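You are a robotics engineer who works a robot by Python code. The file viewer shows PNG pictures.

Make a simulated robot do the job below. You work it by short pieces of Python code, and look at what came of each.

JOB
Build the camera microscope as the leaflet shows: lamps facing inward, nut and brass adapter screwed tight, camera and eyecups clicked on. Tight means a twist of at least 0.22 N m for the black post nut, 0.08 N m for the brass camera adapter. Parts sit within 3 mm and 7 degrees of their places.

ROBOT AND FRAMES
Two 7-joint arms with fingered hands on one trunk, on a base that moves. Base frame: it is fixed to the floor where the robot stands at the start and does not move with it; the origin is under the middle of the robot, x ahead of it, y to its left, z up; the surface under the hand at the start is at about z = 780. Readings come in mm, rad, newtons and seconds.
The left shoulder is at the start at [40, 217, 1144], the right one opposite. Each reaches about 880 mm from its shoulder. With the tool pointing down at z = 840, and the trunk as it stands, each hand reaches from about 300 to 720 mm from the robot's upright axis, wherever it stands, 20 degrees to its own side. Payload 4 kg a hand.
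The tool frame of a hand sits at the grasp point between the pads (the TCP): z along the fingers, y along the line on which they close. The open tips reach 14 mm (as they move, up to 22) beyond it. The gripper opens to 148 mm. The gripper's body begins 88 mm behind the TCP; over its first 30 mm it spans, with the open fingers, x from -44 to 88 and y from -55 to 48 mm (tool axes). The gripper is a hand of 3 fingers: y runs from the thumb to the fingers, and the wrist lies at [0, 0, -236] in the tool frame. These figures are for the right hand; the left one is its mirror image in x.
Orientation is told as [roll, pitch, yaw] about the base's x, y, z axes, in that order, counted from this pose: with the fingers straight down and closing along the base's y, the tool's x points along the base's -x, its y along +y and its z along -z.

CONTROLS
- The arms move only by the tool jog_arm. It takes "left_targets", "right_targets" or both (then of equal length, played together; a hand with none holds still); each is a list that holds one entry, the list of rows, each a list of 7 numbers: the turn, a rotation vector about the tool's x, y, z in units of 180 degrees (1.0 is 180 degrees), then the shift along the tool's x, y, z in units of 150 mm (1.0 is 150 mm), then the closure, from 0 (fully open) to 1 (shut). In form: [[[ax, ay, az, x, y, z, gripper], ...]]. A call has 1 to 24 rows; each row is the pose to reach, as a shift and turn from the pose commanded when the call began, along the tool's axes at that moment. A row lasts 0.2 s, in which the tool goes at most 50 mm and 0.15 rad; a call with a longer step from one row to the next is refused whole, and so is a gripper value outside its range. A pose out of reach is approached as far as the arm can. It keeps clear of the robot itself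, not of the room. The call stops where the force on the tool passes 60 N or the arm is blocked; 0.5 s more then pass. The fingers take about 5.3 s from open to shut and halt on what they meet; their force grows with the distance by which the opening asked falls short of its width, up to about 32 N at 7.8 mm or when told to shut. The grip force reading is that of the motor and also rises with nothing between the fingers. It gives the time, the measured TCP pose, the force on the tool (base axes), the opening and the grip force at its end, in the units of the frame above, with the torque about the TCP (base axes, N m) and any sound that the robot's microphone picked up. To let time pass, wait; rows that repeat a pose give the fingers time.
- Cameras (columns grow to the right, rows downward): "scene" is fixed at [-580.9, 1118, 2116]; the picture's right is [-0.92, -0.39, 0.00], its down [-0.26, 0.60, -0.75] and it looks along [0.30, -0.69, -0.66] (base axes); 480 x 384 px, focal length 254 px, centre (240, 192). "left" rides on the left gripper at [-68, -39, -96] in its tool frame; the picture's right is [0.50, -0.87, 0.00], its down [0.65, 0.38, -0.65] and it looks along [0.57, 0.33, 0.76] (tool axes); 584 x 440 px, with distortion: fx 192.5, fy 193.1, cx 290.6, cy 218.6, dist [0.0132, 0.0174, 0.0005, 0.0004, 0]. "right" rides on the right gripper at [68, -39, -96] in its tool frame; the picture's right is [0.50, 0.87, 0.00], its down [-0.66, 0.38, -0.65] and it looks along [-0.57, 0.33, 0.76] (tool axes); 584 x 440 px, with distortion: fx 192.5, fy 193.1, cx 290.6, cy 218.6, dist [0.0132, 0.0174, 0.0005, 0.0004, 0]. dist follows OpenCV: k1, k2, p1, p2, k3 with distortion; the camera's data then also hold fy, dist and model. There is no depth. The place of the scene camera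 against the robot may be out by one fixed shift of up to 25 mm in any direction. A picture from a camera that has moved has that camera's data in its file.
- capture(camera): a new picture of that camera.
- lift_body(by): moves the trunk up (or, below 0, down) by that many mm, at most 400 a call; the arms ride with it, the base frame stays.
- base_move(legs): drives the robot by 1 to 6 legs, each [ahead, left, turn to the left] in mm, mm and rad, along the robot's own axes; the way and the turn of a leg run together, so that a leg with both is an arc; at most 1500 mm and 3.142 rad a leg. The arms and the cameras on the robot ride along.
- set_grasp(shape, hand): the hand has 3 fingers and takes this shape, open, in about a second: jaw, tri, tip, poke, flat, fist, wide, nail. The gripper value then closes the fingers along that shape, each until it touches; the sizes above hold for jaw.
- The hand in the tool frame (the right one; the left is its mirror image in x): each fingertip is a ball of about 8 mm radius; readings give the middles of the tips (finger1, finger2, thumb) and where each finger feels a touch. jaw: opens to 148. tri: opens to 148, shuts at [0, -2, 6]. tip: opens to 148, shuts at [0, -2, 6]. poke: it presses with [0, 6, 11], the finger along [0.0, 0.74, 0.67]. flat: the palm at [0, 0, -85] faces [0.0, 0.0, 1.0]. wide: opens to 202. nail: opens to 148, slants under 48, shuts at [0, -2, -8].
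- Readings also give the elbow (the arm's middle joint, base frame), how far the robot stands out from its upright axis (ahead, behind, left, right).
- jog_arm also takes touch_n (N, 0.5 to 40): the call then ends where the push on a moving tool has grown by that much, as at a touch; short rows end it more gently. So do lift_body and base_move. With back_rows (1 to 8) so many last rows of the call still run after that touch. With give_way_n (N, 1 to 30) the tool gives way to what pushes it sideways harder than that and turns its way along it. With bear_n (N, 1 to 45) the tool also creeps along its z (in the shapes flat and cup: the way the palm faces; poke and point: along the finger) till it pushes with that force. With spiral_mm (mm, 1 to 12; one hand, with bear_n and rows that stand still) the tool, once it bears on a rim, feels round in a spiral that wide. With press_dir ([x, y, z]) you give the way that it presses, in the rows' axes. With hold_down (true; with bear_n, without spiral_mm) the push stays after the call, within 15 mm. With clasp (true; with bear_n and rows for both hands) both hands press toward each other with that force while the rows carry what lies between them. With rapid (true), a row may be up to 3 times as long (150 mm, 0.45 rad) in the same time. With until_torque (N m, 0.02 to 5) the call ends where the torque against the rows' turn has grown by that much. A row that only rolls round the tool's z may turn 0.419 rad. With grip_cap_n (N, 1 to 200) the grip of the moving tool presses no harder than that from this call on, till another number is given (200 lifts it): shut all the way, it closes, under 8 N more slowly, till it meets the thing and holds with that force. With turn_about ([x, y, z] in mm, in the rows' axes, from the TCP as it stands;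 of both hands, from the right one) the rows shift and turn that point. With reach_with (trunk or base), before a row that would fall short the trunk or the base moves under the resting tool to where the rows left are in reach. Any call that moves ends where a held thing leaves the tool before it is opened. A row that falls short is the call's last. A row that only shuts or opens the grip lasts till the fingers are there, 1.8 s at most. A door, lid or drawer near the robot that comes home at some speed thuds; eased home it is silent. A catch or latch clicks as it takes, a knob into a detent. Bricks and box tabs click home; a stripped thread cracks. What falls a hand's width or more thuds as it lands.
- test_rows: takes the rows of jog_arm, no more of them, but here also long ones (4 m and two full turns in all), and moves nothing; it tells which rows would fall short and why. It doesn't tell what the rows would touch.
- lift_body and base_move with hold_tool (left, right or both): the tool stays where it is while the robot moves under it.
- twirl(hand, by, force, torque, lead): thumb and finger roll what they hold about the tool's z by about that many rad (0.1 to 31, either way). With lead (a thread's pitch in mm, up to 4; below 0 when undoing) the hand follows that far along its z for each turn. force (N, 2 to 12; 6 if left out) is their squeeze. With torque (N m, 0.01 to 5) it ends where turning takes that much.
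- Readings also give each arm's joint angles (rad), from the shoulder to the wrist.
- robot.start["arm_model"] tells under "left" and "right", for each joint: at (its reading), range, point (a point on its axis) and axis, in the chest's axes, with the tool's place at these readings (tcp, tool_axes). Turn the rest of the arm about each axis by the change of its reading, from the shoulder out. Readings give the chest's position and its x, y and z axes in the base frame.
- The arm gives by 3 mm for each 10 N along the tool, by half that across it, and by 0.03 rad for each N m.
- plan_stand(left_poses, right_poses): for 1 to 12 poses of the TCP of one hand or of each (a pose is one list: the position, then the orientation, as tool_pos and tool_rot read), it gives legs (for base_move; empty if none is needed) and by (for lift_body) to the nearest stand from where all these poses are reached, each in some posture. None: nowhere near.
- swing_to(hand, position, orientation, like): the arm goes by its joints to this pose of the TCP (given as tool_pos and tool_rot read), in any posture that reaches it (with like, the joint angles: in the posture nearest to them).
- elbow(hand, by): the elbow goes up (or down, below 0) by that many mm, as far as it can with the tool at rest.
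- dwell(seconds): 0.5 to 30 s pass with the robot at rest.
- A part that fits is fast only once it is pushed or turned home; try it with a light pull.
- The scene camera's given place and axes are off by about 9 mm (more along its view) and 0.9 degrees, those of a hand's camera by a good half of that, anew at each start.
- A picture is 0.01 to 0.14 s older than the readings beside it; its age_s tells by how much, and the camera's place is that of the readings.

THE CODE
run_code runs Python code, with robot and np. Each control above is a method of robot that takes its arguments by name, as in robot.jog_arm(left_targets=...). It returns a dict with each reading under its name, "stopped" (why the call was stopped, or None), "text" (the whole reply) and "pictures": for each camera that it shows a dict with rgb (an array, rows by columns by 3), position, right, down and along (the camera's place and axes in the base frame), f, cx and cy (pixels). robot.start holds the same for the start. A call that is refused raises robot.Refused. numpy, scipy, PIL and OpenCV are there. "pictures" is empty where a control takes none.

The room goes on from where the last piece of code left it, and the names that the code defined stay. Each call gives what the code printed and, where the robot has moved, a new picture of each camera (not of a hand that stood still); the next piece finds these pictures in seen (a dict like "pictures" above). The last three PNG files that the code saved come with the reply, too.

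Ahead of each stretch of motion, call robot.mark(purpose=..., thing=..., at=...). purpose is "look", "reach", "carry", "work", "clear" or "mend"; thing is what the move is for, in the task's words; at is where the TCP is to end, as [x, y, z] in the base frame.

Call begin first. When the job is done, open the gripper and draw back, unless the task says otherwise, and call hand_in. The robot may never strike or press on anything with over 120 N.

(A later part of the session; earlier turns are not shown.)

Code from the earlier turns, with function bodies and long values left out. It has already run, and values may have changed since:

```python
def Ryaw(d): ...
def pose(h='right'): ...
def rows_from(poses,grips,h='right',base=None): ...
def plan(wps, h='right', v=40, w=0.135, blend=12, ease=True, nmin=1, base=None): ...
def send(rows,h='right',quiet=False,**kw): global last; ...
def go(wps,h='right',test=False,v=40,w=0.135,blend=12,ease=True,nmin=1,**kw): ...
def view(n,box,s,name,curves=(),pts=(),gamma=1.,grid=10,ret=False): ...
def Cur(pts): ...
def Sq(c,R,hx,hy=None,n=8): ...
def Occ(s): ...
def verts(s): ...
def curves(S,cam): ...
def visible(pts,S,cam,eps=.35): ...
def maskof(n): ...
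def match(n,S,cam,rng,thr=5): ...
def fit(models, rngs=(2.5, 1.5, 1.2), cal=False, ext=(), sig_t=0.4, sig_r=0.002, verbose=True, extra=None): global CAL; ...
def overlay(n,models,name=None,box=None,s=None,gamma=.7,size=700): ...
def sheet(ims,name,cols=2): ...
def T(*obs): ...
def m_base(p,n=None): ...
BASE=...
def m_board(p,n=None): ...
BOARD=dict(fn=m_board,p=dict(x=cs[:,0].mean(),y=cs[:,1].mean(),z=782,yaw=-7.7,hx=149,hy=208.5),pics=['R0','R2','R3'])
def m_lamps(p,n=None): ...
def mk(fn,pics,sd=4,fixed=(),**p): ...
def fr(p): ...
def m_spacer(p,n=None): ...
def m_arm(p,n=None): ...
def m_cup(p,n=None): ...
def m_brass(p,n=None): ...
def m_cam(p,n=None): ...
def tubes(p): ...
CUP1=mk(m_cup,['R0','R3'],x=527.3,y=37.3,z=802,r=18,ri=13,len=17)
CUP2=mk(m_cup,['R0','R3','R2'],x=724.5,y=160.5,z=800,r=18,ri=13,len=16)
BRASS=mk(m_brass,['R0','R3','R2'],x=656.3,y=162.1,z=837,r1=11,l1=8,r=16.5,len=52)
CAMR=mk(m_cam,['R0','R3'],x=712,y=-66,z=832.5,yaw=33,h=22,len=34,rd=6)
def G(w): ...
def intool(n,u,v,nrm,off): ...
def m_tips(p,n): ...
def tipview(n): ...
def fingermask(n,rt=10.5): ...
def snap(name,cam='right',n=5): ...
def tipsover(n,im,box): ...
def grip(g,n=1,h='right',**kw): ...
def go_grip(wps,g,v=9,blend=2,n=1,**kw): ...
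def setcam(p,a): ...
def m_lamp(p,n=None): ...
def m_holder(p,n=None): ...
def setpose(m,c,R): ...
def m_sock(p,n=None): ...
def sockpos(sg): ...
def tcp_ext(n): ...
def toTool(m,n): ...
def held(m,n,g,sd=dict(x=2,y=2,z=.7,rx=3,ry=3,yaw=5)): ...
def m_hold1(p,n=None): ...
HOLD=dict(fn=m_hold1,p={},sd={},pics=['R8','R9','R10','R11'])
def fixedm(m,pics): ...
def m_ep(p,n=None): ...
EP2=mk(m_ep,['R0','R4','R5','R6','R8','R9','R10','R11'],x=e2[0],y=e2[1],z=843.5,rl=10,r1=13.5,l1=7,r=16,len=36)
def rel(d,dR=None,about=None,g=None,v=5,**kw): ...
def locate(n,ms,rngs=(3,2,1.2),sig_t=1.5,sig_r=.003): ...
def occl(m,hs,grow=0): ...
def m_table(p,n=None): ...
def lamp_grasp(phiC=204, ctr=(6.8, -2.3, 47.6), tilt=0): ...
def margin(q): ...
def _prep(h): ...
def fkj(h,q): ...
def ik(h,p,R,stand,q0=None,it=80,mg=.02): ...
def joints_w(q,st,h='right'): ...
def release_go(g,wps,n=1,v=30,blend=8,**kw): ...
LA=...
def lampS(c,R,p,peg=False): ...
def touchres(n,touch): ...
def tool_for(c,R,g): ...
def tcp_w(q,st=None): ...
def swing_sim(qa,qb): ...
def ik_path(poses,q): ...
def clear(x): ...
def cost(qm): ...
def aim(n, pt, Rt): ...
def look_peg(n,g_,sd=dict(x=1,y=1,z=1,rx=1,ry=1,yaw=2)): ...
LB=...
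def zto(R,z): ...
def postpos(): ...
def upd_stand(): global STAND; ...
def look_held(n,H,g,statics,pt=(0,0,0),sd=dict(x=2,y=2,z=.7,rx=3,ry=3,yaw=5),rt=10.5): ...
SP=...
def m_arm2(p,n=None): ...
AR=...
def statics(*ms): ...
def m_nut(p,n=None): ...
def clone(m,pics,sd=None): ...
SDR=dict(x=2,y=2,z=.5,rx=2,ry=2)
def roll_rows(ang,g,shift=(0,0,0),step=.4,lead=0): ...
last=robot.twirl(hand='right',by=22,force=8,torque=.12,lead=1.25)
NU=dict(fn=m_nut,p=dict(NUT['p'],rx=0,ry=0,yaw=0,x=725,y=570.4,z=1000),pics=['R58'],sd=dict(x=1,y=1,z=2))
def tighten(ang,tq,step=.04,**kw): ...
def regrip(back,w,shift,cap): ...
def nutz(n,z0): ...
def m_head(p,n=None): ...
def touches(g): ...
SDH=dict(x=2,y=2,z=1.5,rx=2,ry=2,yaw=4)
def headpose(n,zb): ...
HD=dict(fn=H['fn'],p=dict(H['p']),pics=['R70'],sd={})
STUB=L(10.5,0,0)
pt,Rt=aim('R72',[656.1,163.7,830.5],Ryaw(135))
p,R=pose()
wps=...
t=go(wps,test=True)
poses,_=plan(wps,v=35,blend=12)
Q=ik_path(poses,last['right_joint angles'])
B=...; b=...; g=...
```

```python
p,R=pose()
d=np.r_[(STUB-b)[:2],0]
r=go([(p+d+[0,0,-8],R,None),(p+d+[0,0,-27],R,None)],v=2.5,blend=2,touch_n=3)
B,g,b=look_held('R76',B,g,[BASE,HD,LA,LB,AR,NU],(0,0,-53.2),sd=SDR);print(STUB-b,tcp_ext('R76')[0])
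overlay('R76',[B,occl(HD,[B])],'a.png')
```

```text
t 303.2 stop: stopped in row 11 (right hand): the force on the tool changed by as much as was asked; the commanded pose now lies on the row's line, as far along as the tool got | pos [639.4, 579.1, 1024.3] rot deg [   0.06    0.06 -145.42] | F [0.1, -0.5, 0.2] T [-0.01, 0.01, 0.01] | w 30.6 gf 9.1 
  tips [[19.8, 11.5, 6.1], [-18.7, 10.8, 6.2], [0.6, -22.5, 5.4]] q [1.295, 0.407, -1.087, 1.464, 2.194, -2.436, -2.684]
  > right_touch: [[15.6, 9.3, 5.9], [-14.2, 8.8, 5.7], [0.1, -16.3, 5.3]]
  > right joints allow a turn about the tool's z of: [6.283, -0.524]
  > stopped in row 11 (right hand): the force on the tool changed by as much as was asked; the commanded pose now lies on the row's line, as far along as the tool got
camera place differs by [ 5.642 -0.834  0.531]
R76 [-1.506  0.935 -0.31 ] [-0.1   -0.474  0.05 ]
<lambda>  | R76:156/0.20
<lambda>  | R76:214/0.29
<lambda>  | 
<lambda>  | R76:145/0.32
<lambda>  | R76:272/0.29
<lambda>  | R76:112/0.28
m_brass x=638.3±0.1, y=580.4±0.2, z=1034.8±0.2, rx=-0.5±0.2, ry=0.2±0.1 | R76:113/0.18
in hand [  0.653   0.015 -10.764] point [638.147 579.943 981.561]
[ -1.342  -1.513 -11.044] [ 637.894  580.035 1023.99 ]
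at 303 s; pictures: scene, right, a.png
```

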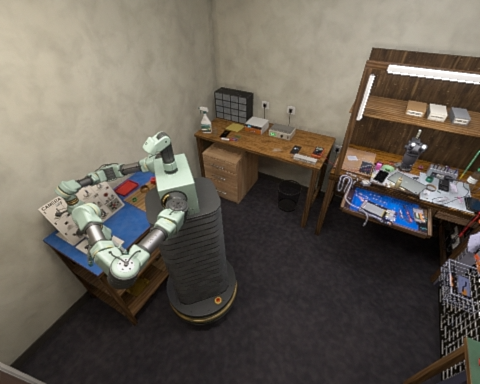

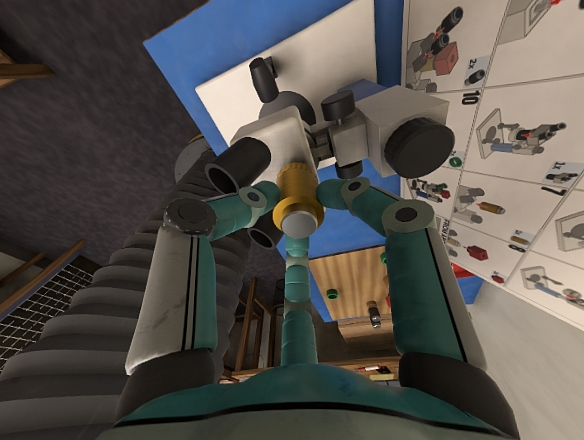

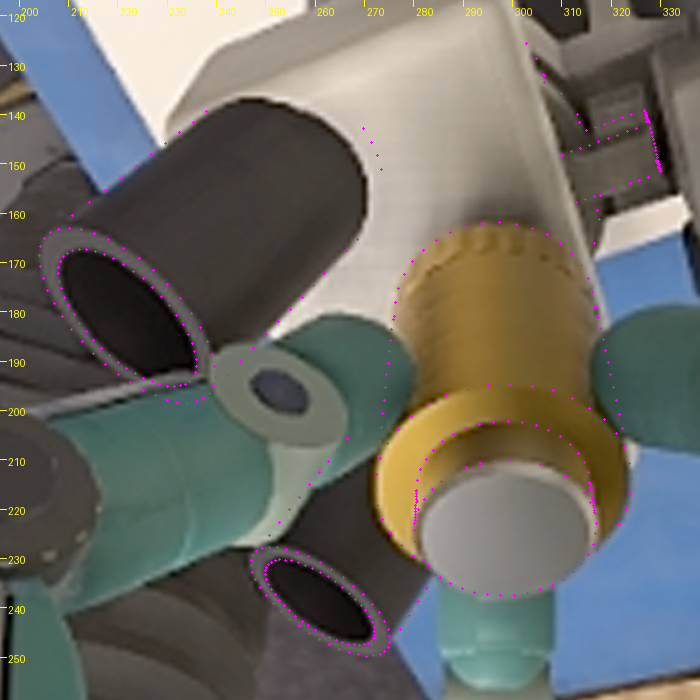

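```python
robot.mark(purpose='work',thing='brass camera adapter',at=[float(STUB[0]),float(STUB[1]),1014.])
p,R=pose()
d=np.r_[(STUB-b)[:2],0]
r=send(rows_from([(p+d*k,R) for k in (.5,1,1,1)],[1]*4),bear_n=3)
B,g,b=look_held('R77',B,g,[BASE,HD,LA,LB,AR,NU],(0,0,-53.2),sd=SDR);print(STUB-b,tcp_ext('R77')[0])
overlay('R77',[B,occl(HD,[B])],'a.png')
```

```text
t 304.1 stop: None | pos [638.5, 578.2, 1022.3] rot deg [   0.06    0.06 -145.42] | F [0.1, 0.1, -1.6] T [0.01, -0.06, 0.0] | w 30.4 gf 8.8 
  tips [[18.7, 11.8, 6.4], [-20.1, 10.6, 6.5], [0.6, -22.5, 5.4]] q [1.29, 0.41, -1.089, 1.477, 2.192, -2.433, -2.677]
  > right_mean force: [0.11, -0.13, -0.94]
  > right_touch: [[14.1, 9.2, 5.4], [-14.0, 8.0, 5.5], [0.1, -15.8, 5.4]]
  > right joints allow a turn about the tool's z of: [6.283, -0.524]
camera place differs by [3.842 0.066 0.231]
R77 [-2.29  -0.028 -0.308] [-0.093 -0.487  0.023]
<lambda>  | R77:154/0.21
<lambda>  | R77:214/0.23
<lambda>  | 
<lambda>  | R77:140/0.34
<lambda>  | R77:284/0.31
<lambda>  | R77:106/0.26
m_brass x=636.2±0.1, y=578.4±0.2, z=1033.0±0.2, rx=-0.1±0.2, ry=-0.4±0.2 | R77:112/0.19
in hand [  0.212  -0.132 -10.958] point [636.6   578.36  979.752]
[ 0.205  0.07  -9.234] [ 636.21   578.172 1021.992]
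at 304 s; pictures: scene, a.png
```

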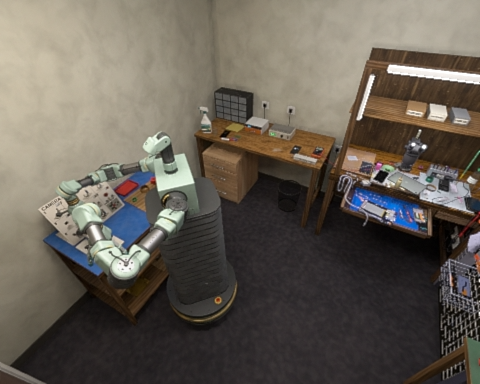

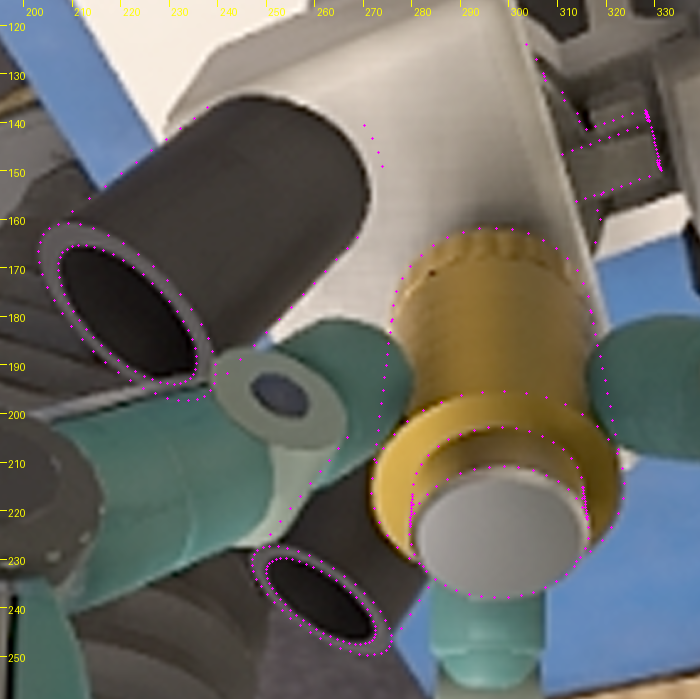

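```python
r=rel([0,0,-9],v=1.5,touch_n=3.5)
B,g,b=look_held('R78',B,g,[BASE,HD,LA,LB,AR,NU],(0,0,-53.2),sd=SDR);print(STUB-b,tcp_ext('R78')[0])
```

```text
t 305.7 stop: stopped in row 5 (right hand): the force on the tool changed by as much as was asked; the commanded pose now lies on the row's line, as far along as the tool got | pos [637.9, 576.6, 1021.9] rot deg [   0.06    0.06 -145.42] | F [-0.8, 2.4, -1.3] T [0.06, 0.01, 0.01] | w 30.8 gf 9.1 
  tips [[18.7, 11.8, 6.4], [-18.8, 9.6, 4.3], [0.6, -22.5, 5.4]] q [1.288, 0.412, -1.089, 1.478, 2.189, -2.429, -2.681]
  > right_touch: [[14.1, 9.3, 6.0], [-13.8, 7.9, 4.8], [-0.1, -17.1, 4.8]]
  > right joints allow a turn about the tool's z of: [6.283, -0.524]
  > stopped in row 5 (right hand): the force on the tool changed by as much as was asked; the commanded pose now lies on the row's line, as far along as the tool got
camera place differs by [ 4.542 -1.234  0.131]
R78 [-1.895  1.318 -0.942] [-0.089 -0.498  0.016]
<lambda>  | R78:151/0.20
<lambda>  | R78:218/0.23
<lambda>  | 
<lambda>  | R78:140/0.40
<lambda>  | R78:281/0.27
<lambda>  | R78:109/0.23
m_brass x=636.0±0.1, y=578.6±0.2, z=1032.0±0.2, rx=-0.2±0.2, ry=-0.4±0.2 | R78:111/0.11
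in hand [  0.476  -0.493 -10.993] point [636.365 578.427 978.752]
[ 0.44   0.003 -8.235] [ 636.005  577.918 1020.958]
at 306 s; pictures: scene
```

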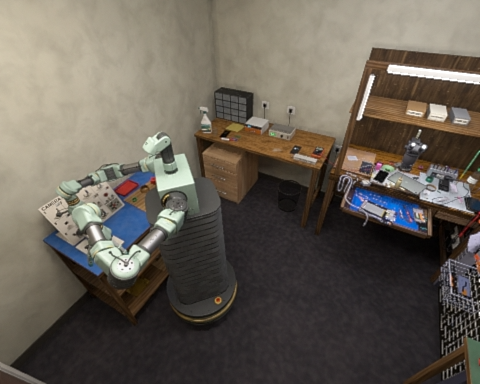

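```python
r=send(roll_rows(5.4,1,shift=(0.3,0.6,0),step=.35),bear_n=3,until_torque=0.1)
B,g,b=look_held('R79',B,g,[BASE,HD,LA,LB,AR,NU],(0,0,-53.2),sd=SDR);print(STUB-b,tcp_ext('R79')[0])
overlay('R79',[B,occl(HD,[B])],'a.png')
```

```text
t 309.7 stop: None | pos [636.8, 577.1, 1019.4] rot deg [  0.11   0.06 -94.6 ] | F [1.2, -1.4, 1.0] T [0.0, 0.03, 0.05] | w 30.9 gf 9.1 
  tips [[18.7, 11.8, 6.4], [-18.3, 11.5, 4.9], [0.6, -22.5, 5.4]] q [1.897, 0.379, -2.161, 1.477, 2.328, -1.37, 2.152]
  > right_touch: [[13.3, 9.0, 6.1], [-15.0, 8.4, 4.8], [-0.3, -15.5, 4.5]]
  > right joints allow a turn about the tool's z of: [1.047, -5.934]
R79 [-0.847  1.132  0.224] [-0.1   -0.482 -0.061]
<lambda>  | R79:152/0.20
<lambda>  | R79:138/0.18
<lambda>  | R79:27/0.60
<lambda>  | R79:139/0.48
<lambda>  | R79:142/0.29
<lambda>  | R79:49/0.21
m_brass x=636.1±0.1, y=578.3±0.2, z=1030.4±0.2, rx=-0.1±0.2, ry=-0.4±0.2 | R79:112/0.20
in hand [  0.032   0.209 -10.77 ] point [636.444 578.168 977.197]
[ 0.361  0.262 -6.679] [ 635.953  578.232 1019.624]
at 310 s; pictures: scene, right, a.png
```

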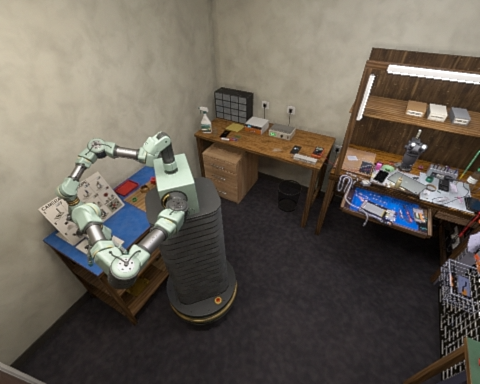

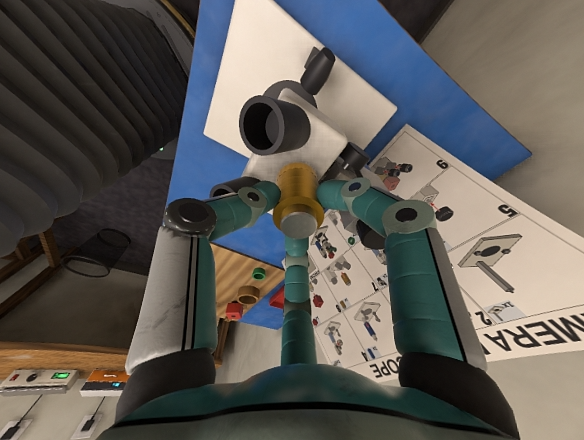

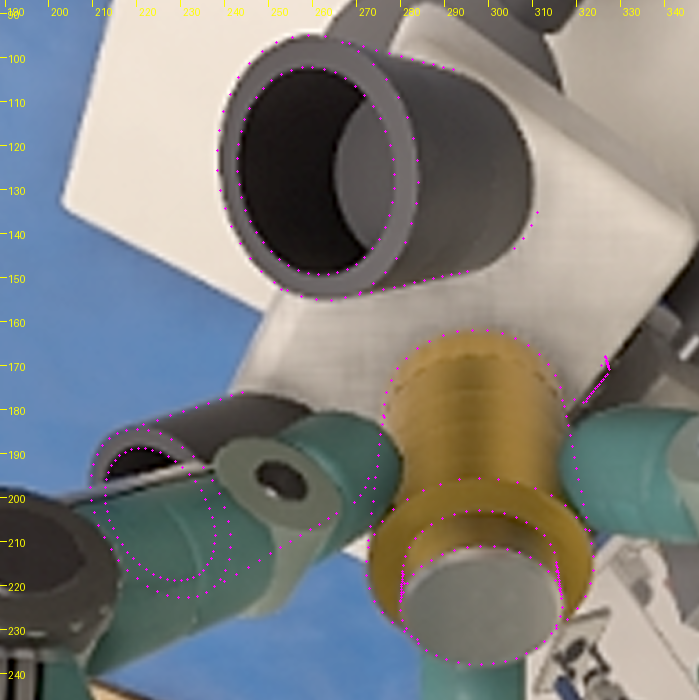

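```python
print(last['right_elbow'])
t=tcp_ext('R79')[0]
r=regrip(5.4,42,np.r_[(STUB-t)[:2]*.7,0.5],12)
snap('R80');locate('R80',[occl(m,[B,HD] if m is not HD else [B]) for m in (BASE,HD,AR,NU)]);t=tcp_ext('R80')[0];print(t)
r=send(roll_rows(5.4,1,shift=np.r_[np.clip((STUB-t)[:2]*.6,-1,1),0],step=.38),bear_n=3,until_torque=0.1)
B,g,b=look_held('R81',B,g,[BASE,HD,LA,LB,AR,NU],(0,0,-53.2),sd=dict(SDR,z=2));print(STUB-b,tcp_ext('R81')[0])
```

```text
[632.2, 313.7, 1359.5]
t 315.0 stop: None | pos [637.6, 578.5, 1018.8] rot deg [   0.      0.06 -145.36] | F [-1.0, 1.3, -0.8] T [0.01, 0.04, 0.04] | w 28.3 gf 8.0 
  tips [[18.7, 11.8, 6.4], [-19.9, 11.3, 5.4], [0.0, -22.1, 5.3]] q [1.302, 0.419, -1.122, 1.471, 2.171, -2.375, -2.719]
  > right_mean force: [-0.48, 0.91, 0.23]
  > right_touch: [[13.4, 8.3, 6.5], [-15.2, 9.7, 6.2], [0.5, -14.8, 7.0]]
  > right joints allow a turn about the tool's z of: [6.283, -0.524]
camera place differs by [ 3.024 -1.378 -0.73 ]
R80 [-1.211  0.429 -0.417] [-0.06  -0.32   0.129]
<lambda>  | R80:195/0.27
<lambda>  | R80:219/0.28
<lambda>  | R80:281/0.29
<lambda>  | R80:122/0.28
[ 636.389  578.929 1018.383]
t 319.0 stop: None | pos [636.9, 578.2, 1016.8] rot deg [  0.23   0.06 -94.88] | F [-3.1, 1.1, 2.3] T [-0.01, 0.06, 0.04] | w 28.3 gf 11.9 
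  tips [[18.7, 11.0, 4.4], [-19.7, 11.1, 4.9], [-0.4, -20.7, 6.4]] q [1.899, 0.372, -2.178, 1.47, 2.332, -1.353, 2.143]
  > right_touch: [[14.8, 7.2, 4.9], [-14.8, 7.9, 5.5], [1.1, -16.4, 6.5]]
  > right joints allow a turn about the tool's z of: [1.047, -5.934]
R81 [-1.106  0.714 -0.153] [-0.103 -0.401  0.093]
<lambda>  | R81:154/0.16
<lambda>  | R81:133/0.18
<lambda>  | R81:31/0.29
<lambda>  | R81:134/0.54
<lambda>  | R81:142/0.26
<lambda>  | R81:45/0.35
m_brass x=636.0±0.1, y=578.2±0.2, z=1029.1±0.3, rx=0.1±0.2, ry=-0.4±0.2 | R81:112/0.20
in hand [ -0.729   0.366 -12.472] point [636.356 578.256 975.924]
[ 0.449  0.174 -5.407] [ 635.794  578.914 1016.647]
at 319 s; pictures: scene, right
```

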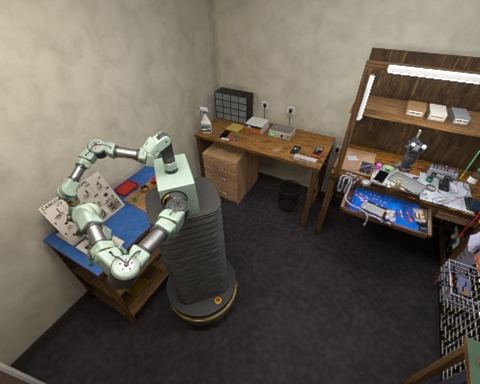

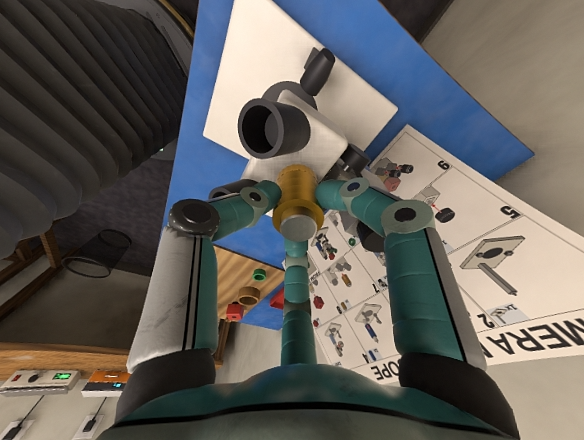

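```python
nR=82;lastang=5.4
def stroke(ang=5.9,cap=12):
    global nR,B,g,b,lastang
    t=tcp_ext('R%d'%(nR-1))[0]
    r=regrip(lastang,42,np.r_[np.clip((STUB-t)[:2]*.7,-1,1),np.clip(-9.3-g[0][2],0,3.5)],cap)
    if r['stopped']: return r
    n='R%d'%nR;nR+=1
    snap(n);locate(n,[occl(m,[B,HD] if m is not HD else [B]) for m in (BASE,HD,AR,NU)]);t=tcp_ext(n)[0];print(t)
    r=send(roll_rows(ang,1,shift=np.r_[np.clip((STUB-t)[:2]*.6+[.4,0],-1,1),0],step=.38),bear_n=2.5,until_torque=0.1);lastang=ang
    n='R%d'%nR;nR+=1
    B,g,b=look_held(n,B,g,[BASE,HD,AR,NU],(0,0,-53.2),sd=dict(SDR,z=2));print('GAP',STUB-b,tcp_ext(n)[0])
    return r
for i in range(2):
    r=stroke()
    if r['stopped']: break
```

```text
t 325.9 stop: None | pos [638.5, 579.0, 1017.3] rot deg [  -0.17    0.29 -145.36] | F [-0.2, 1.6, 0.0] T [0.02, 0.02, -0.03] | w 27.2 gf 11.4 
  tips [[18.0, 9.1, 6.1], [-21.0, 12.3, 6.2], [0.1, -22.2, 5.7]] q [1.304, 0.422, -1.129, 1.473, 2.159, -2.361, -2.73]
  > right_mean force: [-0.65, 1.77, 0.21]
  > right_touch: [[13.0, 6.9, 5.6], [-15.6, 8.6, 5.6], [-0.8, -16.5, 5.8]]
  > right joints allow a turn about the tool's z of: [6.283, -0.524]
camera place differs by [ 2.572 -0.832 -0.137]
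R82 [-0.936 -0.035  0.449] [-0.16  -0.473  0.262]
<lambda>  | R82:203/0.30
<lambda>  | R82:219/0.29
<lambda>  | R82:272/0.30
<lambda>  | R82:118/0.19
[ 637.564  578.965 1017.749]
t 330.2 stop: None | pos [639.0, 578.5, 1016.3] rot deg [  -0.46    0.06 -123.47] | F [-2.0, 2.3, 2.2] T [-0.01, 0.09, -0.01] | w 27.2 gf 11.8 
  tips [[18.5, 9.7, 4.8], [-19.9, 11.0, 6.6], [0.1, -22.2, 5.7]] q [1.951, 0.337, -2.286, 1.466, 2.396, -1.251, 2.557]
  > right_touch: [[13.0, 6.9, 4.5], [-15.5, 8.5, 5.9], [-1.0, -16.7, 5.6]]
  > right joints allow a turn about the tool's z of: [0.698, -6.283]
camera place differs by [ 2.93  -1.073 -0.625]
R83 [-1.351  0.795  0.039] [-0.118 -0.461  0.087]
<lambda>  | R83:158/0.25
<lambda>  | R83:199/0.20
<lambda>  | R83:173/0.22
<lambda>  | R83:38/0.33
m_brass x=636.1±0.1, y=578.7±0.2, z=1028.6±0.3, rx=-0.1±0.2, ry=-0.4±0.1 | R83:118/0.19
in hand [ -1.332  -0.988 -12.227] point [636.406 578.55  975.362]
GAP [ 0.399 -0.12  -4.845] [ 637.649  579.295 1016.339]
t 336.2 stop: None | pos [639.3, 576.8, 1017.0] rot deg [  -0.17    0.06 -145.36] | F [0.6, 0.0, -0.3] T [0.04, 0.03, -0.04] | w 29.2 gf 8.6 
  tips [[18.5, 9.7, 4.8], [-19.6, 10.9, 6.4], [0.0, -23.3, 6.3]] q [1.29, 0.419, -1.101, 1.473, 2.173, -2.4, -2.709]
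  > right_mean force: [-0.32, -0.2, -0.15]
  > right_touch: [[13.7, 7.1, 5.3], [-13.5, 8.2, 6.3], [-1.2, -17.2, 5.7]]
  > right joints allow a turn about the tool's z of: [6.283, -0.524]
camera place differs by [ 2.788 -0.114 -1.515]
R84 [-1.517  0.418  0.798] [-0.182 -0.452  0.172]
<lambda>  | R84:198/0.31
<lambda>  | R84:219/0.25
<lambda>  | R84:274/0.31
<lambda>  | R84:121/0.21
[ 637.783  577.218 1017.798]
t 338.7 stop: stopped in row 9 (right hand): the torque grew by the amount asked; the commanded pose is now the measured one | pos [638.1, 576.3, 1017.8] rot deg [ 0.11  0.23 73.51] | F [-2.3, -2.2, 1.7] T [0.06, 0.05, 0.14] | w 29.6 gf 12.0 
  tips [[16.1, 7.9, 4.6], [-19.2, 14.8, 6.9], [-0.2, -22.3, 5.7]] q [1.571, 0.473, -1.593, 1.47, 2.175, -1.88, -0.503]
  > right_touch: [[11.2, 6.4, 4.2], [-16.6, 11.1, 6.7], [-1.1, -16.5, 5.7]]
  > right joints allow a turn about the tool's z of: [4.014, -2.967]
  > stopped in row 9 (right hand): the torque grew by the amount asked; the commanded pose is now the measured one
camera place differs by [ 2.021 -2.777  0.701]
R85 [-2.382  0.1   -0.534] [ 0.058 -0.254 -0.012]
<lambda>  | R85:172/0.27
<lambda>  | R85:172/0.40
<lambda>  | R85:270/0.32
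<lambda>  | R85:112/0.18
m_brass x=638.7±0.1, y=580.0±0.2, z=1028.9±0.3, rx=-1.1±0.2, ry=1.2±0.2 | R85:103/0.17
in hand [ -4.27   -1.836 -11.639] point [637.566 578.976 975.723]
GAP [-0.761 -0.546 -5.206] [ 635.718  576.4   1017.266]
at 339 s; pictures: scene, right
```

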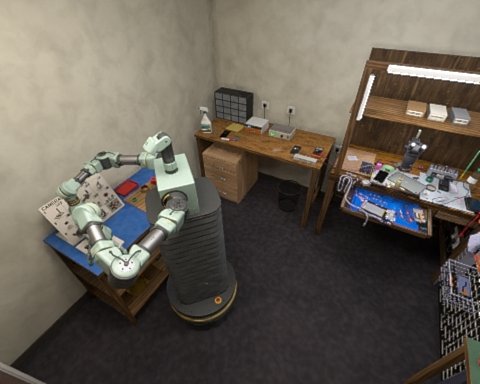

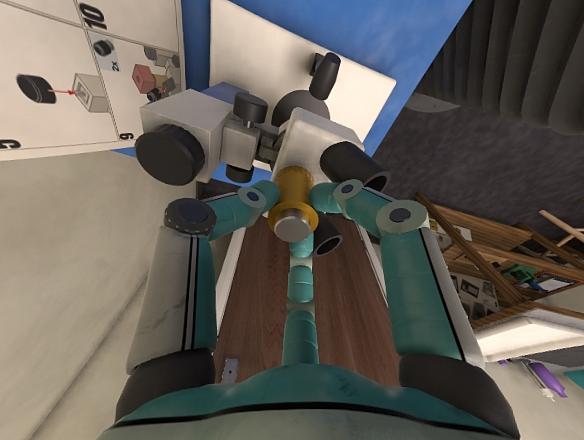

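```python
print(last['text'])
overlay('R85',[B,occl(HD,[B]),occl(AR,[HD,B,NU]),NU,occl(BASE,[HD,AR,B]),LA,LB],'a.png',box=(120,10,420,290),size=1000)
view('R85',(240,120,400,270),6,'b.png',gamma=.7)
```

```text
t: 338.7
left_tool_pos: [223.6, 739.4, 1171.3]
left_tool_rot: [-0.004, 0.001, 0.753]
left_ft_force: [-0.1, -0.8, 0.7]
left_torque: [0.01, 0.01, 0.02]
left_grip_width: 147.9
left_finger_force: 0.1
left_shape: jaw
left_fingertips: [[-71.6, 40.8, 6.0], [71.6, 41.3, 5.8], [0.0, -81.5, 6.6]]
left_joint angles: [1.829, 0.995, -1.358, 2.185, -2.049, 2.313, -1.166]
left_elbow: [-24.7, 840.2, 1326.8]
right_tool_pos: [638.1, 576.3, 1017.8]
right_tool_rot: [0.002, 0.004, 1.283]
right_ft_force: [-2.3, -2.2, 1.7]
right_torque: [0.06, 0.05, 0.14]
right_grip_width: 29.6
right_finger_force: 12.0
right_shape: tip
right_fingertips: [[16.1, 7.9, 4.6], [-19.2, 14.8, 6.9], [-0.2, -22.3, 5.7]]
right_touch: [[11.2, 6.4, 4.2], [-16.6, 11.1, 6.7], [-1.1, -16.5, 5.7]]
right_joint angles: [1.571, 0.473, -1.593, 1.47, 2.175, -1.88, -0.503]
right_elbow: [656.3, 294.5, 1263.2]
right joints allow a turn about the tool's z of: [4.014, -2.967]
trunk travel left (down, up): [-433.0, 73.0]
robot x, y, heading: [133.4, 297.5, 0.751]
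stands out: [616.0, 276.0, 576.0, 423.0]
chest position: [138.4, 299.1, 1261.7]
chest axes: [[0.7299, 0.6836, -0.0037], [-0.6836, 0.7299, -0.0006], [0.0023, 0.003, 1.0]]
stopped in row 9 (right hand): the torque grew by the amount asked; the commanded pose is now the measured one
at 339 s; pictures: a.png, b.png
```

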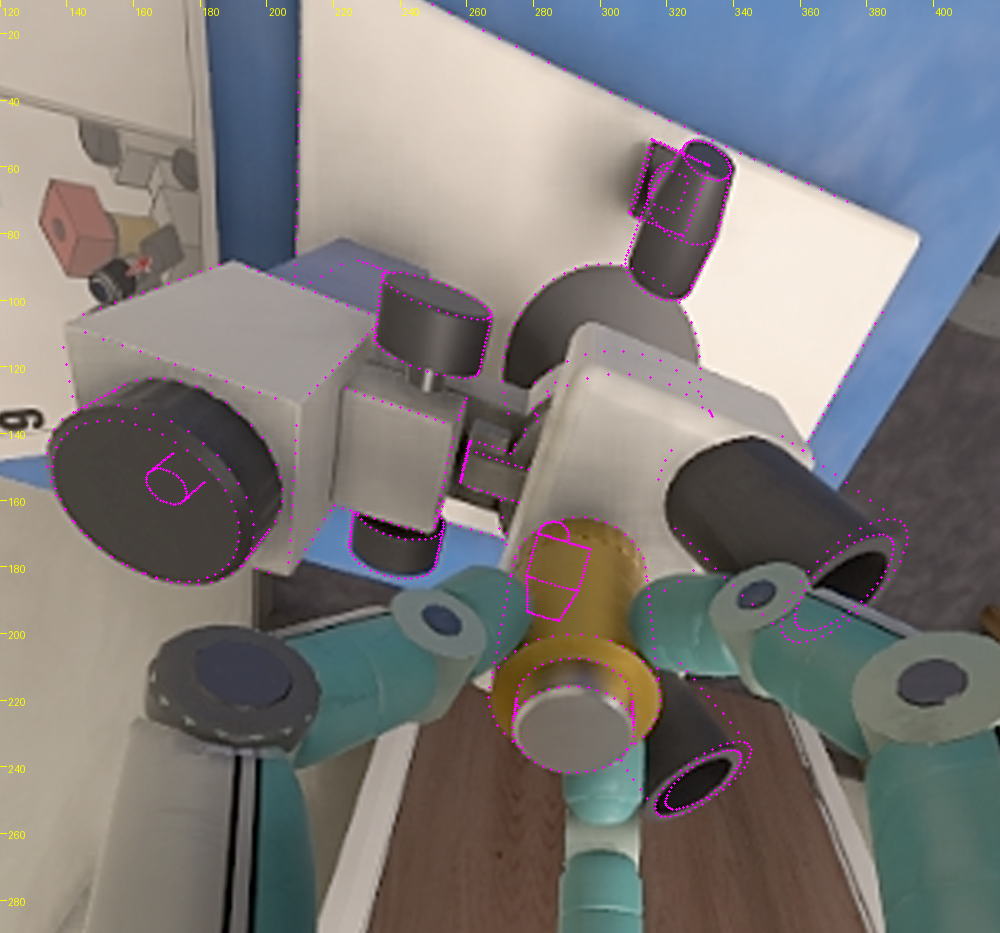

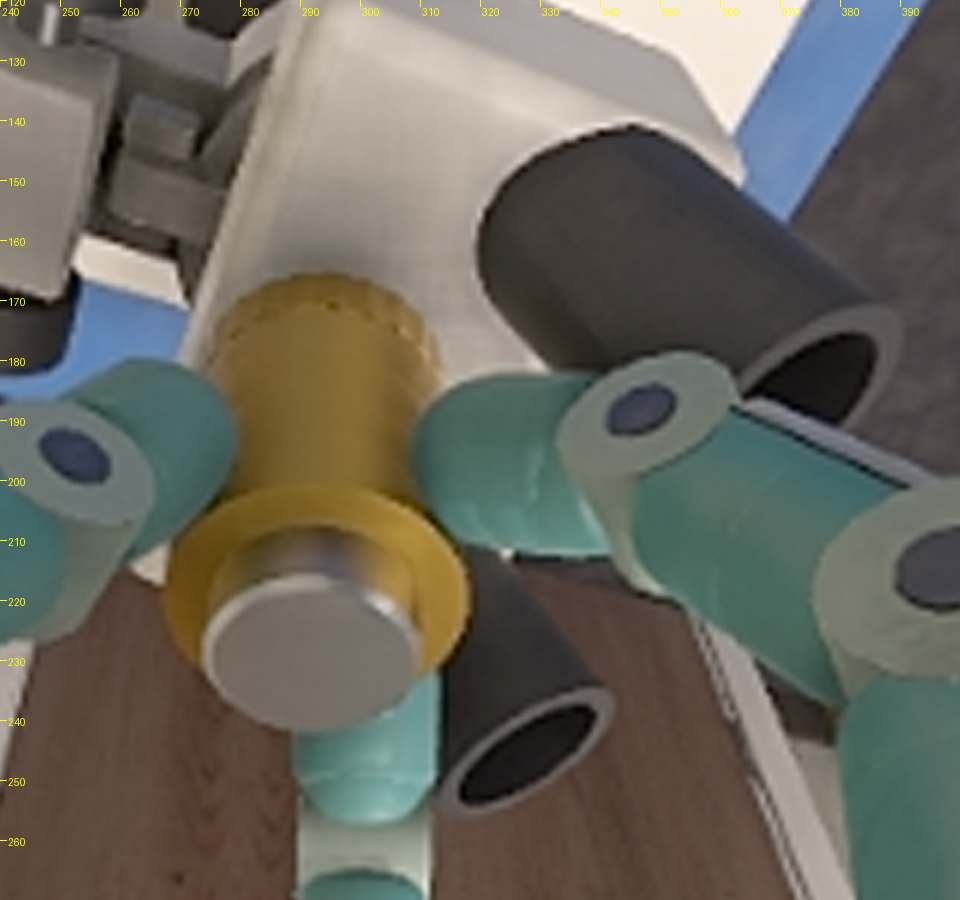

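```python
c=robot.capture(camera='right');print(list(c.keys()))
TT=[];FF=[]
for i in range(8):
    c=robot.capture(camera='right')
    if 'right_torque' in c: TT.append(c['right_torque']);FF.append(c['right_ft_force'])
print(np.array(TT),np.mean(TT,0) if TT else None,np.mean(FF,0) if TT else None)
```

```text
['stopped', 'text', 'taken', 'pictures']
[] None None
at 339 s; pictures: none, as the robot has not moved
```

```python
TT=[]
for i in range(4):
    c=robot.dwell(seconds=0.5);TT.append(c['right_torque']);print(c['right_torque'],c['right_ft_force'],c['right_tool_rot'])
last=c;print(np.mean(TT,0));print([l for l in c['text'].split('\n') if 'mean' in l or 'sound' in l])
```

```text
[0.0, 0.09, 0.07] [-4.3, -2.9, 2.3] [0.001, 0.006, 1.286]
[0.03, 0.04, 0.04] [-4.5, -2.5, 3.7] [0.005, 0.006, 1.285]
[0.01, 0.05, 0.01] [-3.9, -2.0, 3.6] [0.005, 0.006, 1.285]
[-0.01, 0.07, -0.01] [-2.8, -2.3, 3.3] [0.005, 0.006, 1.285]
[0.007 0.062 0.028]
['left_mean force: [-0.04, -0.06, 0.45]', 'right_mean force: [-3.94, -1.95, 3.68]']
at 341 s; pictures: scene
```

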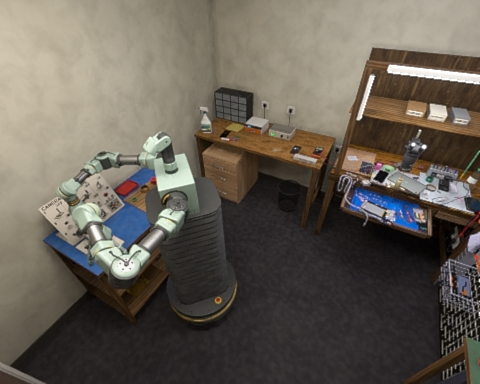

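```python
p,R=pose();s=R.T@np.array([-1.5,-.8,.3])/150
rows=[[0,0,(i+1)*.03/np.pi,*[float(x) for x in s*min(1,(i+1)/2)],1] for i in range(20)]
r=send(rows,until_torque=0.13,turn_about=[-4.,-1.7,0],grip_cap_n=15)
print(r['text'][-300:])
B,g,b=look_held('R86',B,g,[BASE,AR,NU],(0,0,-53.2),sd=dict(SDR,z=2));print('GAP',STUB-b,tcp_ext('R86')[0])
overlay('R86',[B,occl(HD,[B]),occl(AR,[HD,B,NU]),NU,occl(BASE,[HD,AR,B])],'a.png',box=(120,10,420,290),size=1000)
```

```text
t 342.2 stop: stopped in row 5 (right hand): the torque grew by the amount asked; the commanded pose is now the measured one | pos [634.9, 576.9, 1017.8] rot deg [-0.06  0.52 68.18] | F [-2.6, 0.1, 0.8] T [-0.03, -0.03, 0.08] | w 30.5 gf 15.0 
  tips [[14.6, 9.3, 4.6], [-16.2, 13.3, 5.1], [0.3, -24.4, 5.4]] q [1.583, 0.471, -1.614, 1.48, 2.178, -1.864, -0.408]
  > right_touch: [[10.2, 5.4, 5.7], [-14.1, 9.4, 5.0], [-1.3, -21.5, 6.7]]
  > right joints allow a turn about the tool's z of: [4.014, -3.142]
  > stopped in row 5 (right hand): the torque grew by the amount asked; the commanded pose is now the measured one
3.4, 297.5, 0.751]
stands out: [615.0, 276.0, 577.0, 422.0]
chest position: [137.5, 300.6, 1261.6]
chest axes: [[0.7297, 0.6837, -0.0042], [-0.6837, 0.7297, -0.0012], [0.0023, 0.0038, 1.0]]
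stopped in row 5 (right hand): the torque grew by the amount asked; the commanded pose is now the measured one
camera place differs by [-0.137 -2.315  1.162]
R86 [-1.547 -0.14  -0.933] [ 0.134 -0.313  0.039]
<lambda>  | R86:174/0.21
<lambda>  | R86:266/0.33
<lambda>  | R86:94/0.22
m_brass x=638.1±0.1, y=580.1±0.3, z=1026.3±0.4, rx=-2.2±0.2, ry=0.3±0.2 | R86:87/0.31
in hand [-4.824 -3.24  -9.453] point [637.82  578.095 973.151]
GAP [-1.015  0.335 -2.634] [ 633.353  576.76  1016.867]
at 342 s; pictures: scene, right, a.png
```

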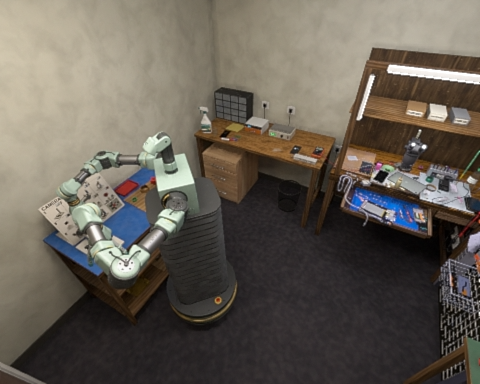

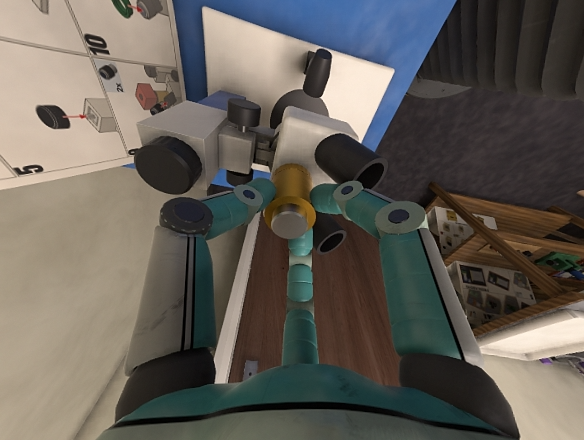

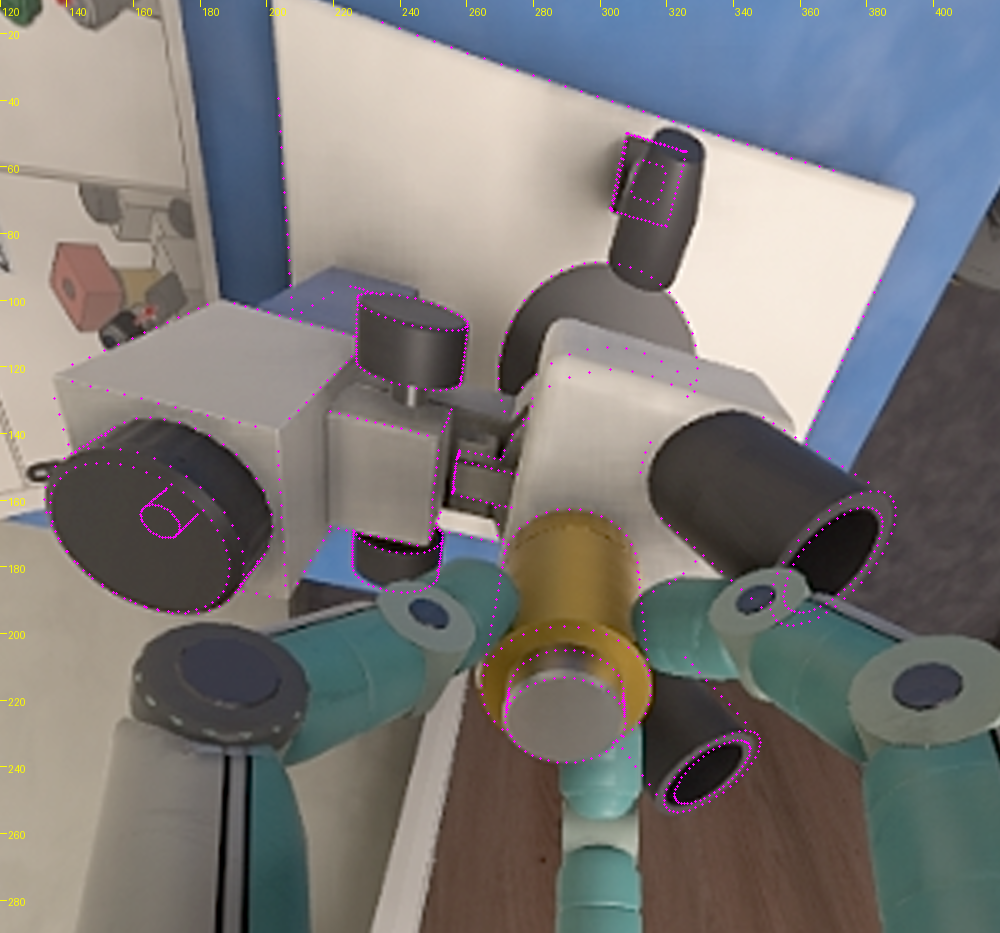

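```python
p,R=pose(); cpnt=np.array([CAMR['p'][k] for k in 'xyz']); print(CAMR['p'])
wps=[(p+[3,2,45],R,G(52)),([660,380,1050],Ryaw(74),G(82)),([700,40,945],Ryaw(84),G(82)),([cpnt[0],cpnt[1],872],Ryaw(85.7),G(82))]
t=go(wps,test=True)
poses,_=plan(wps,v=35,blend=12);Q=ik_path(poses,last['right_joint angles']);print(Q[-1],max(e for q,e in Q))
```

```text
{'x': np.float64(714.8273488408428), 'y': np.float64(-63.79798239320629), 'z': np.float64(832.8701854172148), 'yaw': np.float64(25.743146659144802), 'h': np.float64(23.040690598789737), 'len': np.float64(35.06170161631537), 'rd': np.float64(7.962217728201787)}
21 rows: every row is in reach
right fingertips at the last pose, as now bent (base frame): [[710.0, -77.0, 862.0], [709.0, -46.0, 863.0], [745.0, -65.0, 862.0]]
(array([ 1.436,  1.866, -2.02 ,  1.63 ,  1.896, -1.168, -2.243]), np.float64(0.0015563558909685682)) 0.02037510963680227
at 342 s; pictures: scene
```

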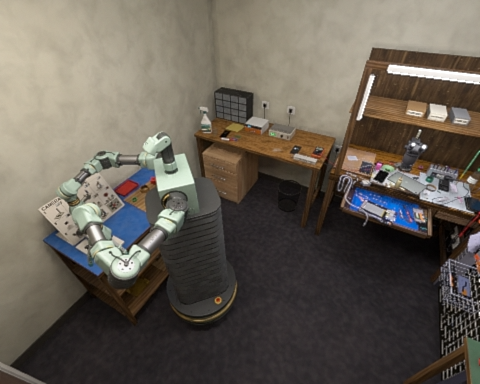

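```python
p,R=pose()
robot.mark(purpose='clear',thing='brass camera adapter',at=[float(p[0]+3),float(p[1]+2),float(p[2]+45)])
r=release_go(G(37),[(p+[3,2,6],R,None),(p+[3,2,45],R,G(52))],v=12,blend=2)
snap('R87')
if not r['stopped']:
    robot.mark(purpose='reach',thing='red camera',at=[float(cpnt[0]),float(cpnt[1]),822.])
    r=go(wps[1:],v=40,blend=25)
    snap('R88')
BR=dict(fn=m_brass,p=dict(B['p']),pics=['R87'],sd={});BR['p'].update(x=636.3,y=578.5,z=1028.3,rx=-.1,ry=-.35)
locate('R87',[occl(m,[HD,BR]+[o for o in (SP,LA,LB,AR,NU) if o is not m]) for m in (BASE,LA,LB,AR,NU)])
h=clone(HD,['R87'],SDH);h=occl(h,[BR]);fit([h],rngs=(3,2,1.2))
b_=clone(BR,['R87'],dict(x=2,y=2,z=2,rx=2,ry=2));fit([b_],rngs=(3,2,1.2))
overlay('R87',[h,b_,AR,NU,BASE],'a.png')
overlay('R88',[CAMR],'b.png')
```

```text
t 344.6 stop: None | pos [638.4, 578.5, 1062.0] rot deg [-0.06  0.34 68.47] | F [-0.1, 0.3, -0.2] T [-0.02, 0.0, 0.0] | w 51.9 gf 0.1 
  tips [[30.1, 17.0, 6.4], [-30.0, 17.6, 5.3], [0.4, -33.5, 6.6]] q [1.67, 0.464, -1.614, 1.456, 2.283, -1.929, -0.396]
  > right joints allow a turn about the tool's z of: [4.014, -3.142]
camera place differs by [ 1.548 -2.732  0.755]
t 349.2 stop: None | pos [718.2, -64.8, 871.4] rot deg [ 0.23 -0.34 86.  ] | F [-0.2, -0.2, 0.1] T [-0.01, 0.0, 0.02] | w 81.2 gf 0.1 
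  tips [[42.6, 24.3, 6.7], [-42.0, 24.5, 6.8], [-0.6, -48.8, 6.0]] q [1.414, 1.868, -2.0, 1.625, 1.915, -1.159, -2.265]
  > right joints allow a turn about the tool's z of: [5.411, -0.698]
camera place differs by [ 1.487 -2.62   0.125]
R87 [-1.673  0.544 -0.245] [-0.004 -0.261 -0.028]
<lambda>  | R87:147/0.20
<lambda>  | R87:147/0.32
<lambda>  | 
<lambda>  | R87:292/0.20
<lambda>  | R87:107/0.20
<lambda> x=626.8±0.1, y=579.4±0.1, z=970.2±0.2, rx=0.4±0.2, ry=-0.8±0.1, yaw=-6.4±0.1 | R87:279/0.12
m_brass x=636.3±0.1, y=578.0±0.2, z=1027.3±0.3, rx=0.1±0.2, ry=-0.9±0.2 | R87:170/0.19
at 349 s; pictures: scene, right, a.png, b.png
```

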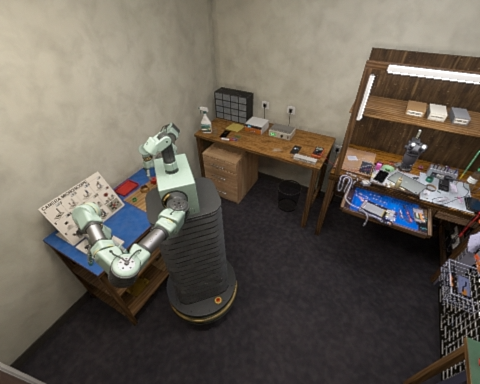

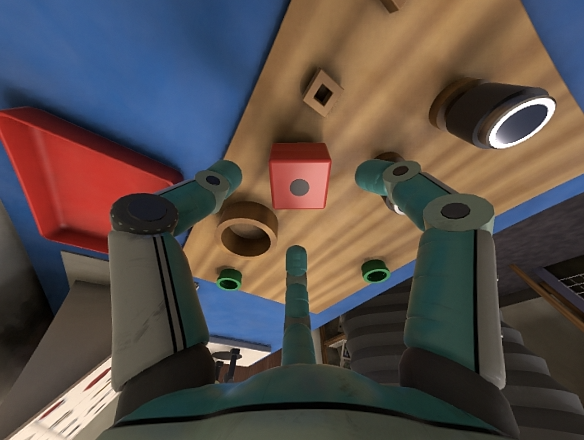

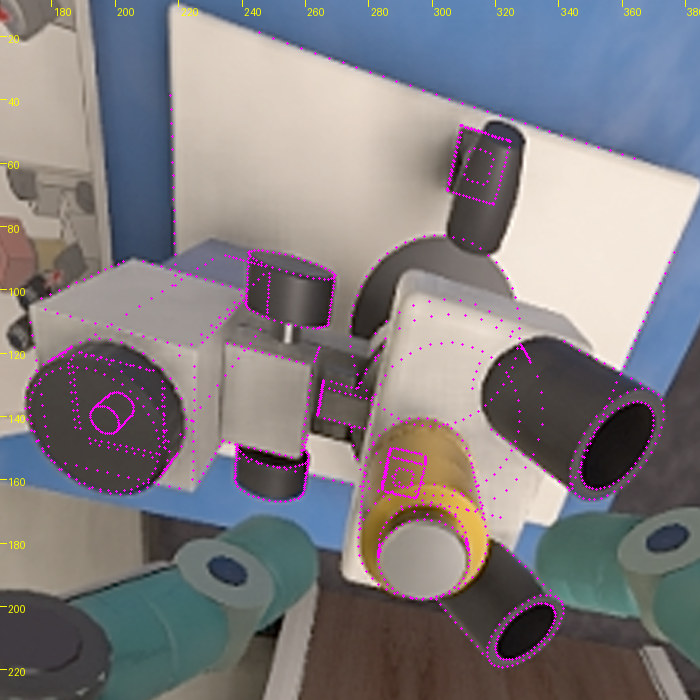

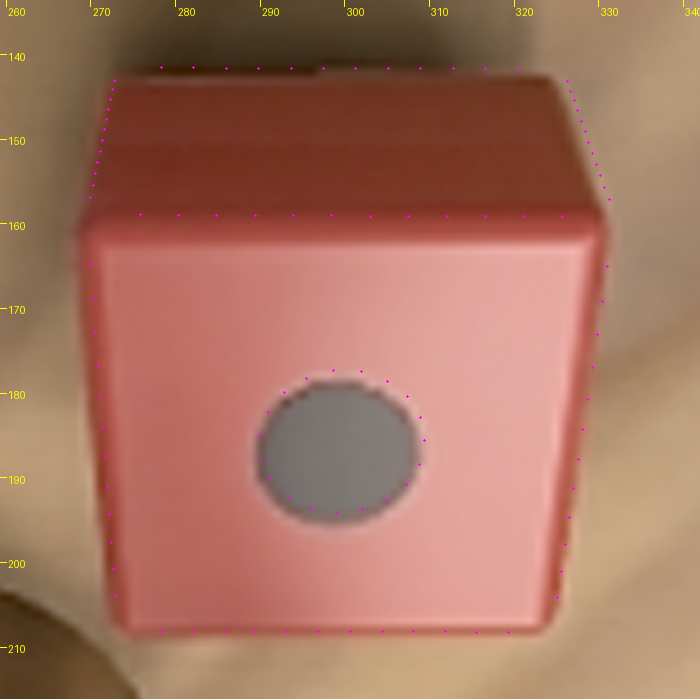

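```python
HD['p'].update(x=626.6,y=579.4,z=970.35,rx=.1,ry=-.6,yaw=-6.3);BR['p'].update(x=636.3,y=578.2,z=1027.8,rx=0,ry=-.7)
locate('R88',[CAMR,EP2,CUP1,CUP2,BOARD,HOLD])
k=clone(CAMR,['R88'],dict(x=2,y=2,z=.3,yaw=3));fit([k],rngs=(3,2,1.2))
pt,Rt=aim('R88',[k['p']['x'],k['p']['y'],821.5],Ryaw(k['p']['yaw']+60))
r=go([(pt+[0,0,25],Rt,G(66)),(pt,Rt,G(66))],v=10,blend=5)
snap('R89');locate('R89',[CAMR,EP2,CUP1,CUP2,BOARD,HOLD]);k=clone(CAMR,['R89'],dict(x=2,y=2,z=.3,yaw=3));fit([k],rngs=(3,2,1.2));print(tcp_ext('R89'))
overlay('R89',[k],'a.png')
```

```text
R88 [-0.149 -0.53  -0.423] [-0.061  0.026  0.044]
m_cam  | R88:102/0.30
m_ep  | R88:205/0.22
m_cup  | R88:135/0.11
m_cup  | R88:129/0.26
m_board  | R88:81/0.11
m_hold1  | R88:109/0.49
m_cam x=715.0±0.1, y=-64.0±0.1, z=833.2±0.2, yaw=26.7±0.3 | R88:104/0.29
t 351.9 stop: None | pos [712.1, -62.6, 821.7] rot deg [-0.34 -0.11 86.34] | F [-0.1, 0.9, -0.1] T [-0.02, -0.03, -0.02] | w 66.1 gf 0.1 
  tips [[34.5, 20.1, 6.0], [-35.2, 20.9, 5.7], [-0.2, -40.6, 5.3]] q [1.389, 1.775, -2.173, 1.573, 1.857, -0.915, -2.318]
  > right joints allow a turn about the tool's z of: [5.411, -0.698]
camera place differs by [-0.708 -3.974  0.29 ]
R89 [1.056 0.085 0.433] [-0.327 -0.243 -0.184]
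m_cam  | R89:74/0.47
m_ep  | R89:36/0.25
m_cup  | R89:87/0.17
m_cup  | R89:74/0.36
m_board  | R89:55/0.24
m_hold1  | R89:39/0.69
m_cam x=714.8±0.1, y=-63.5±0.1, z=832.3±0.2, yaw=26.2±0.2 | R89:67/0.25
(array([713.156, -62.515, 822.133]), array([[-0.067, -0.998,  0.01 ],
       [-0.998,  0.067, -0.004],
       [ 0.003, -0.011, -1.   ]]))
at 352 s; pictures: scene, right, a.png
```

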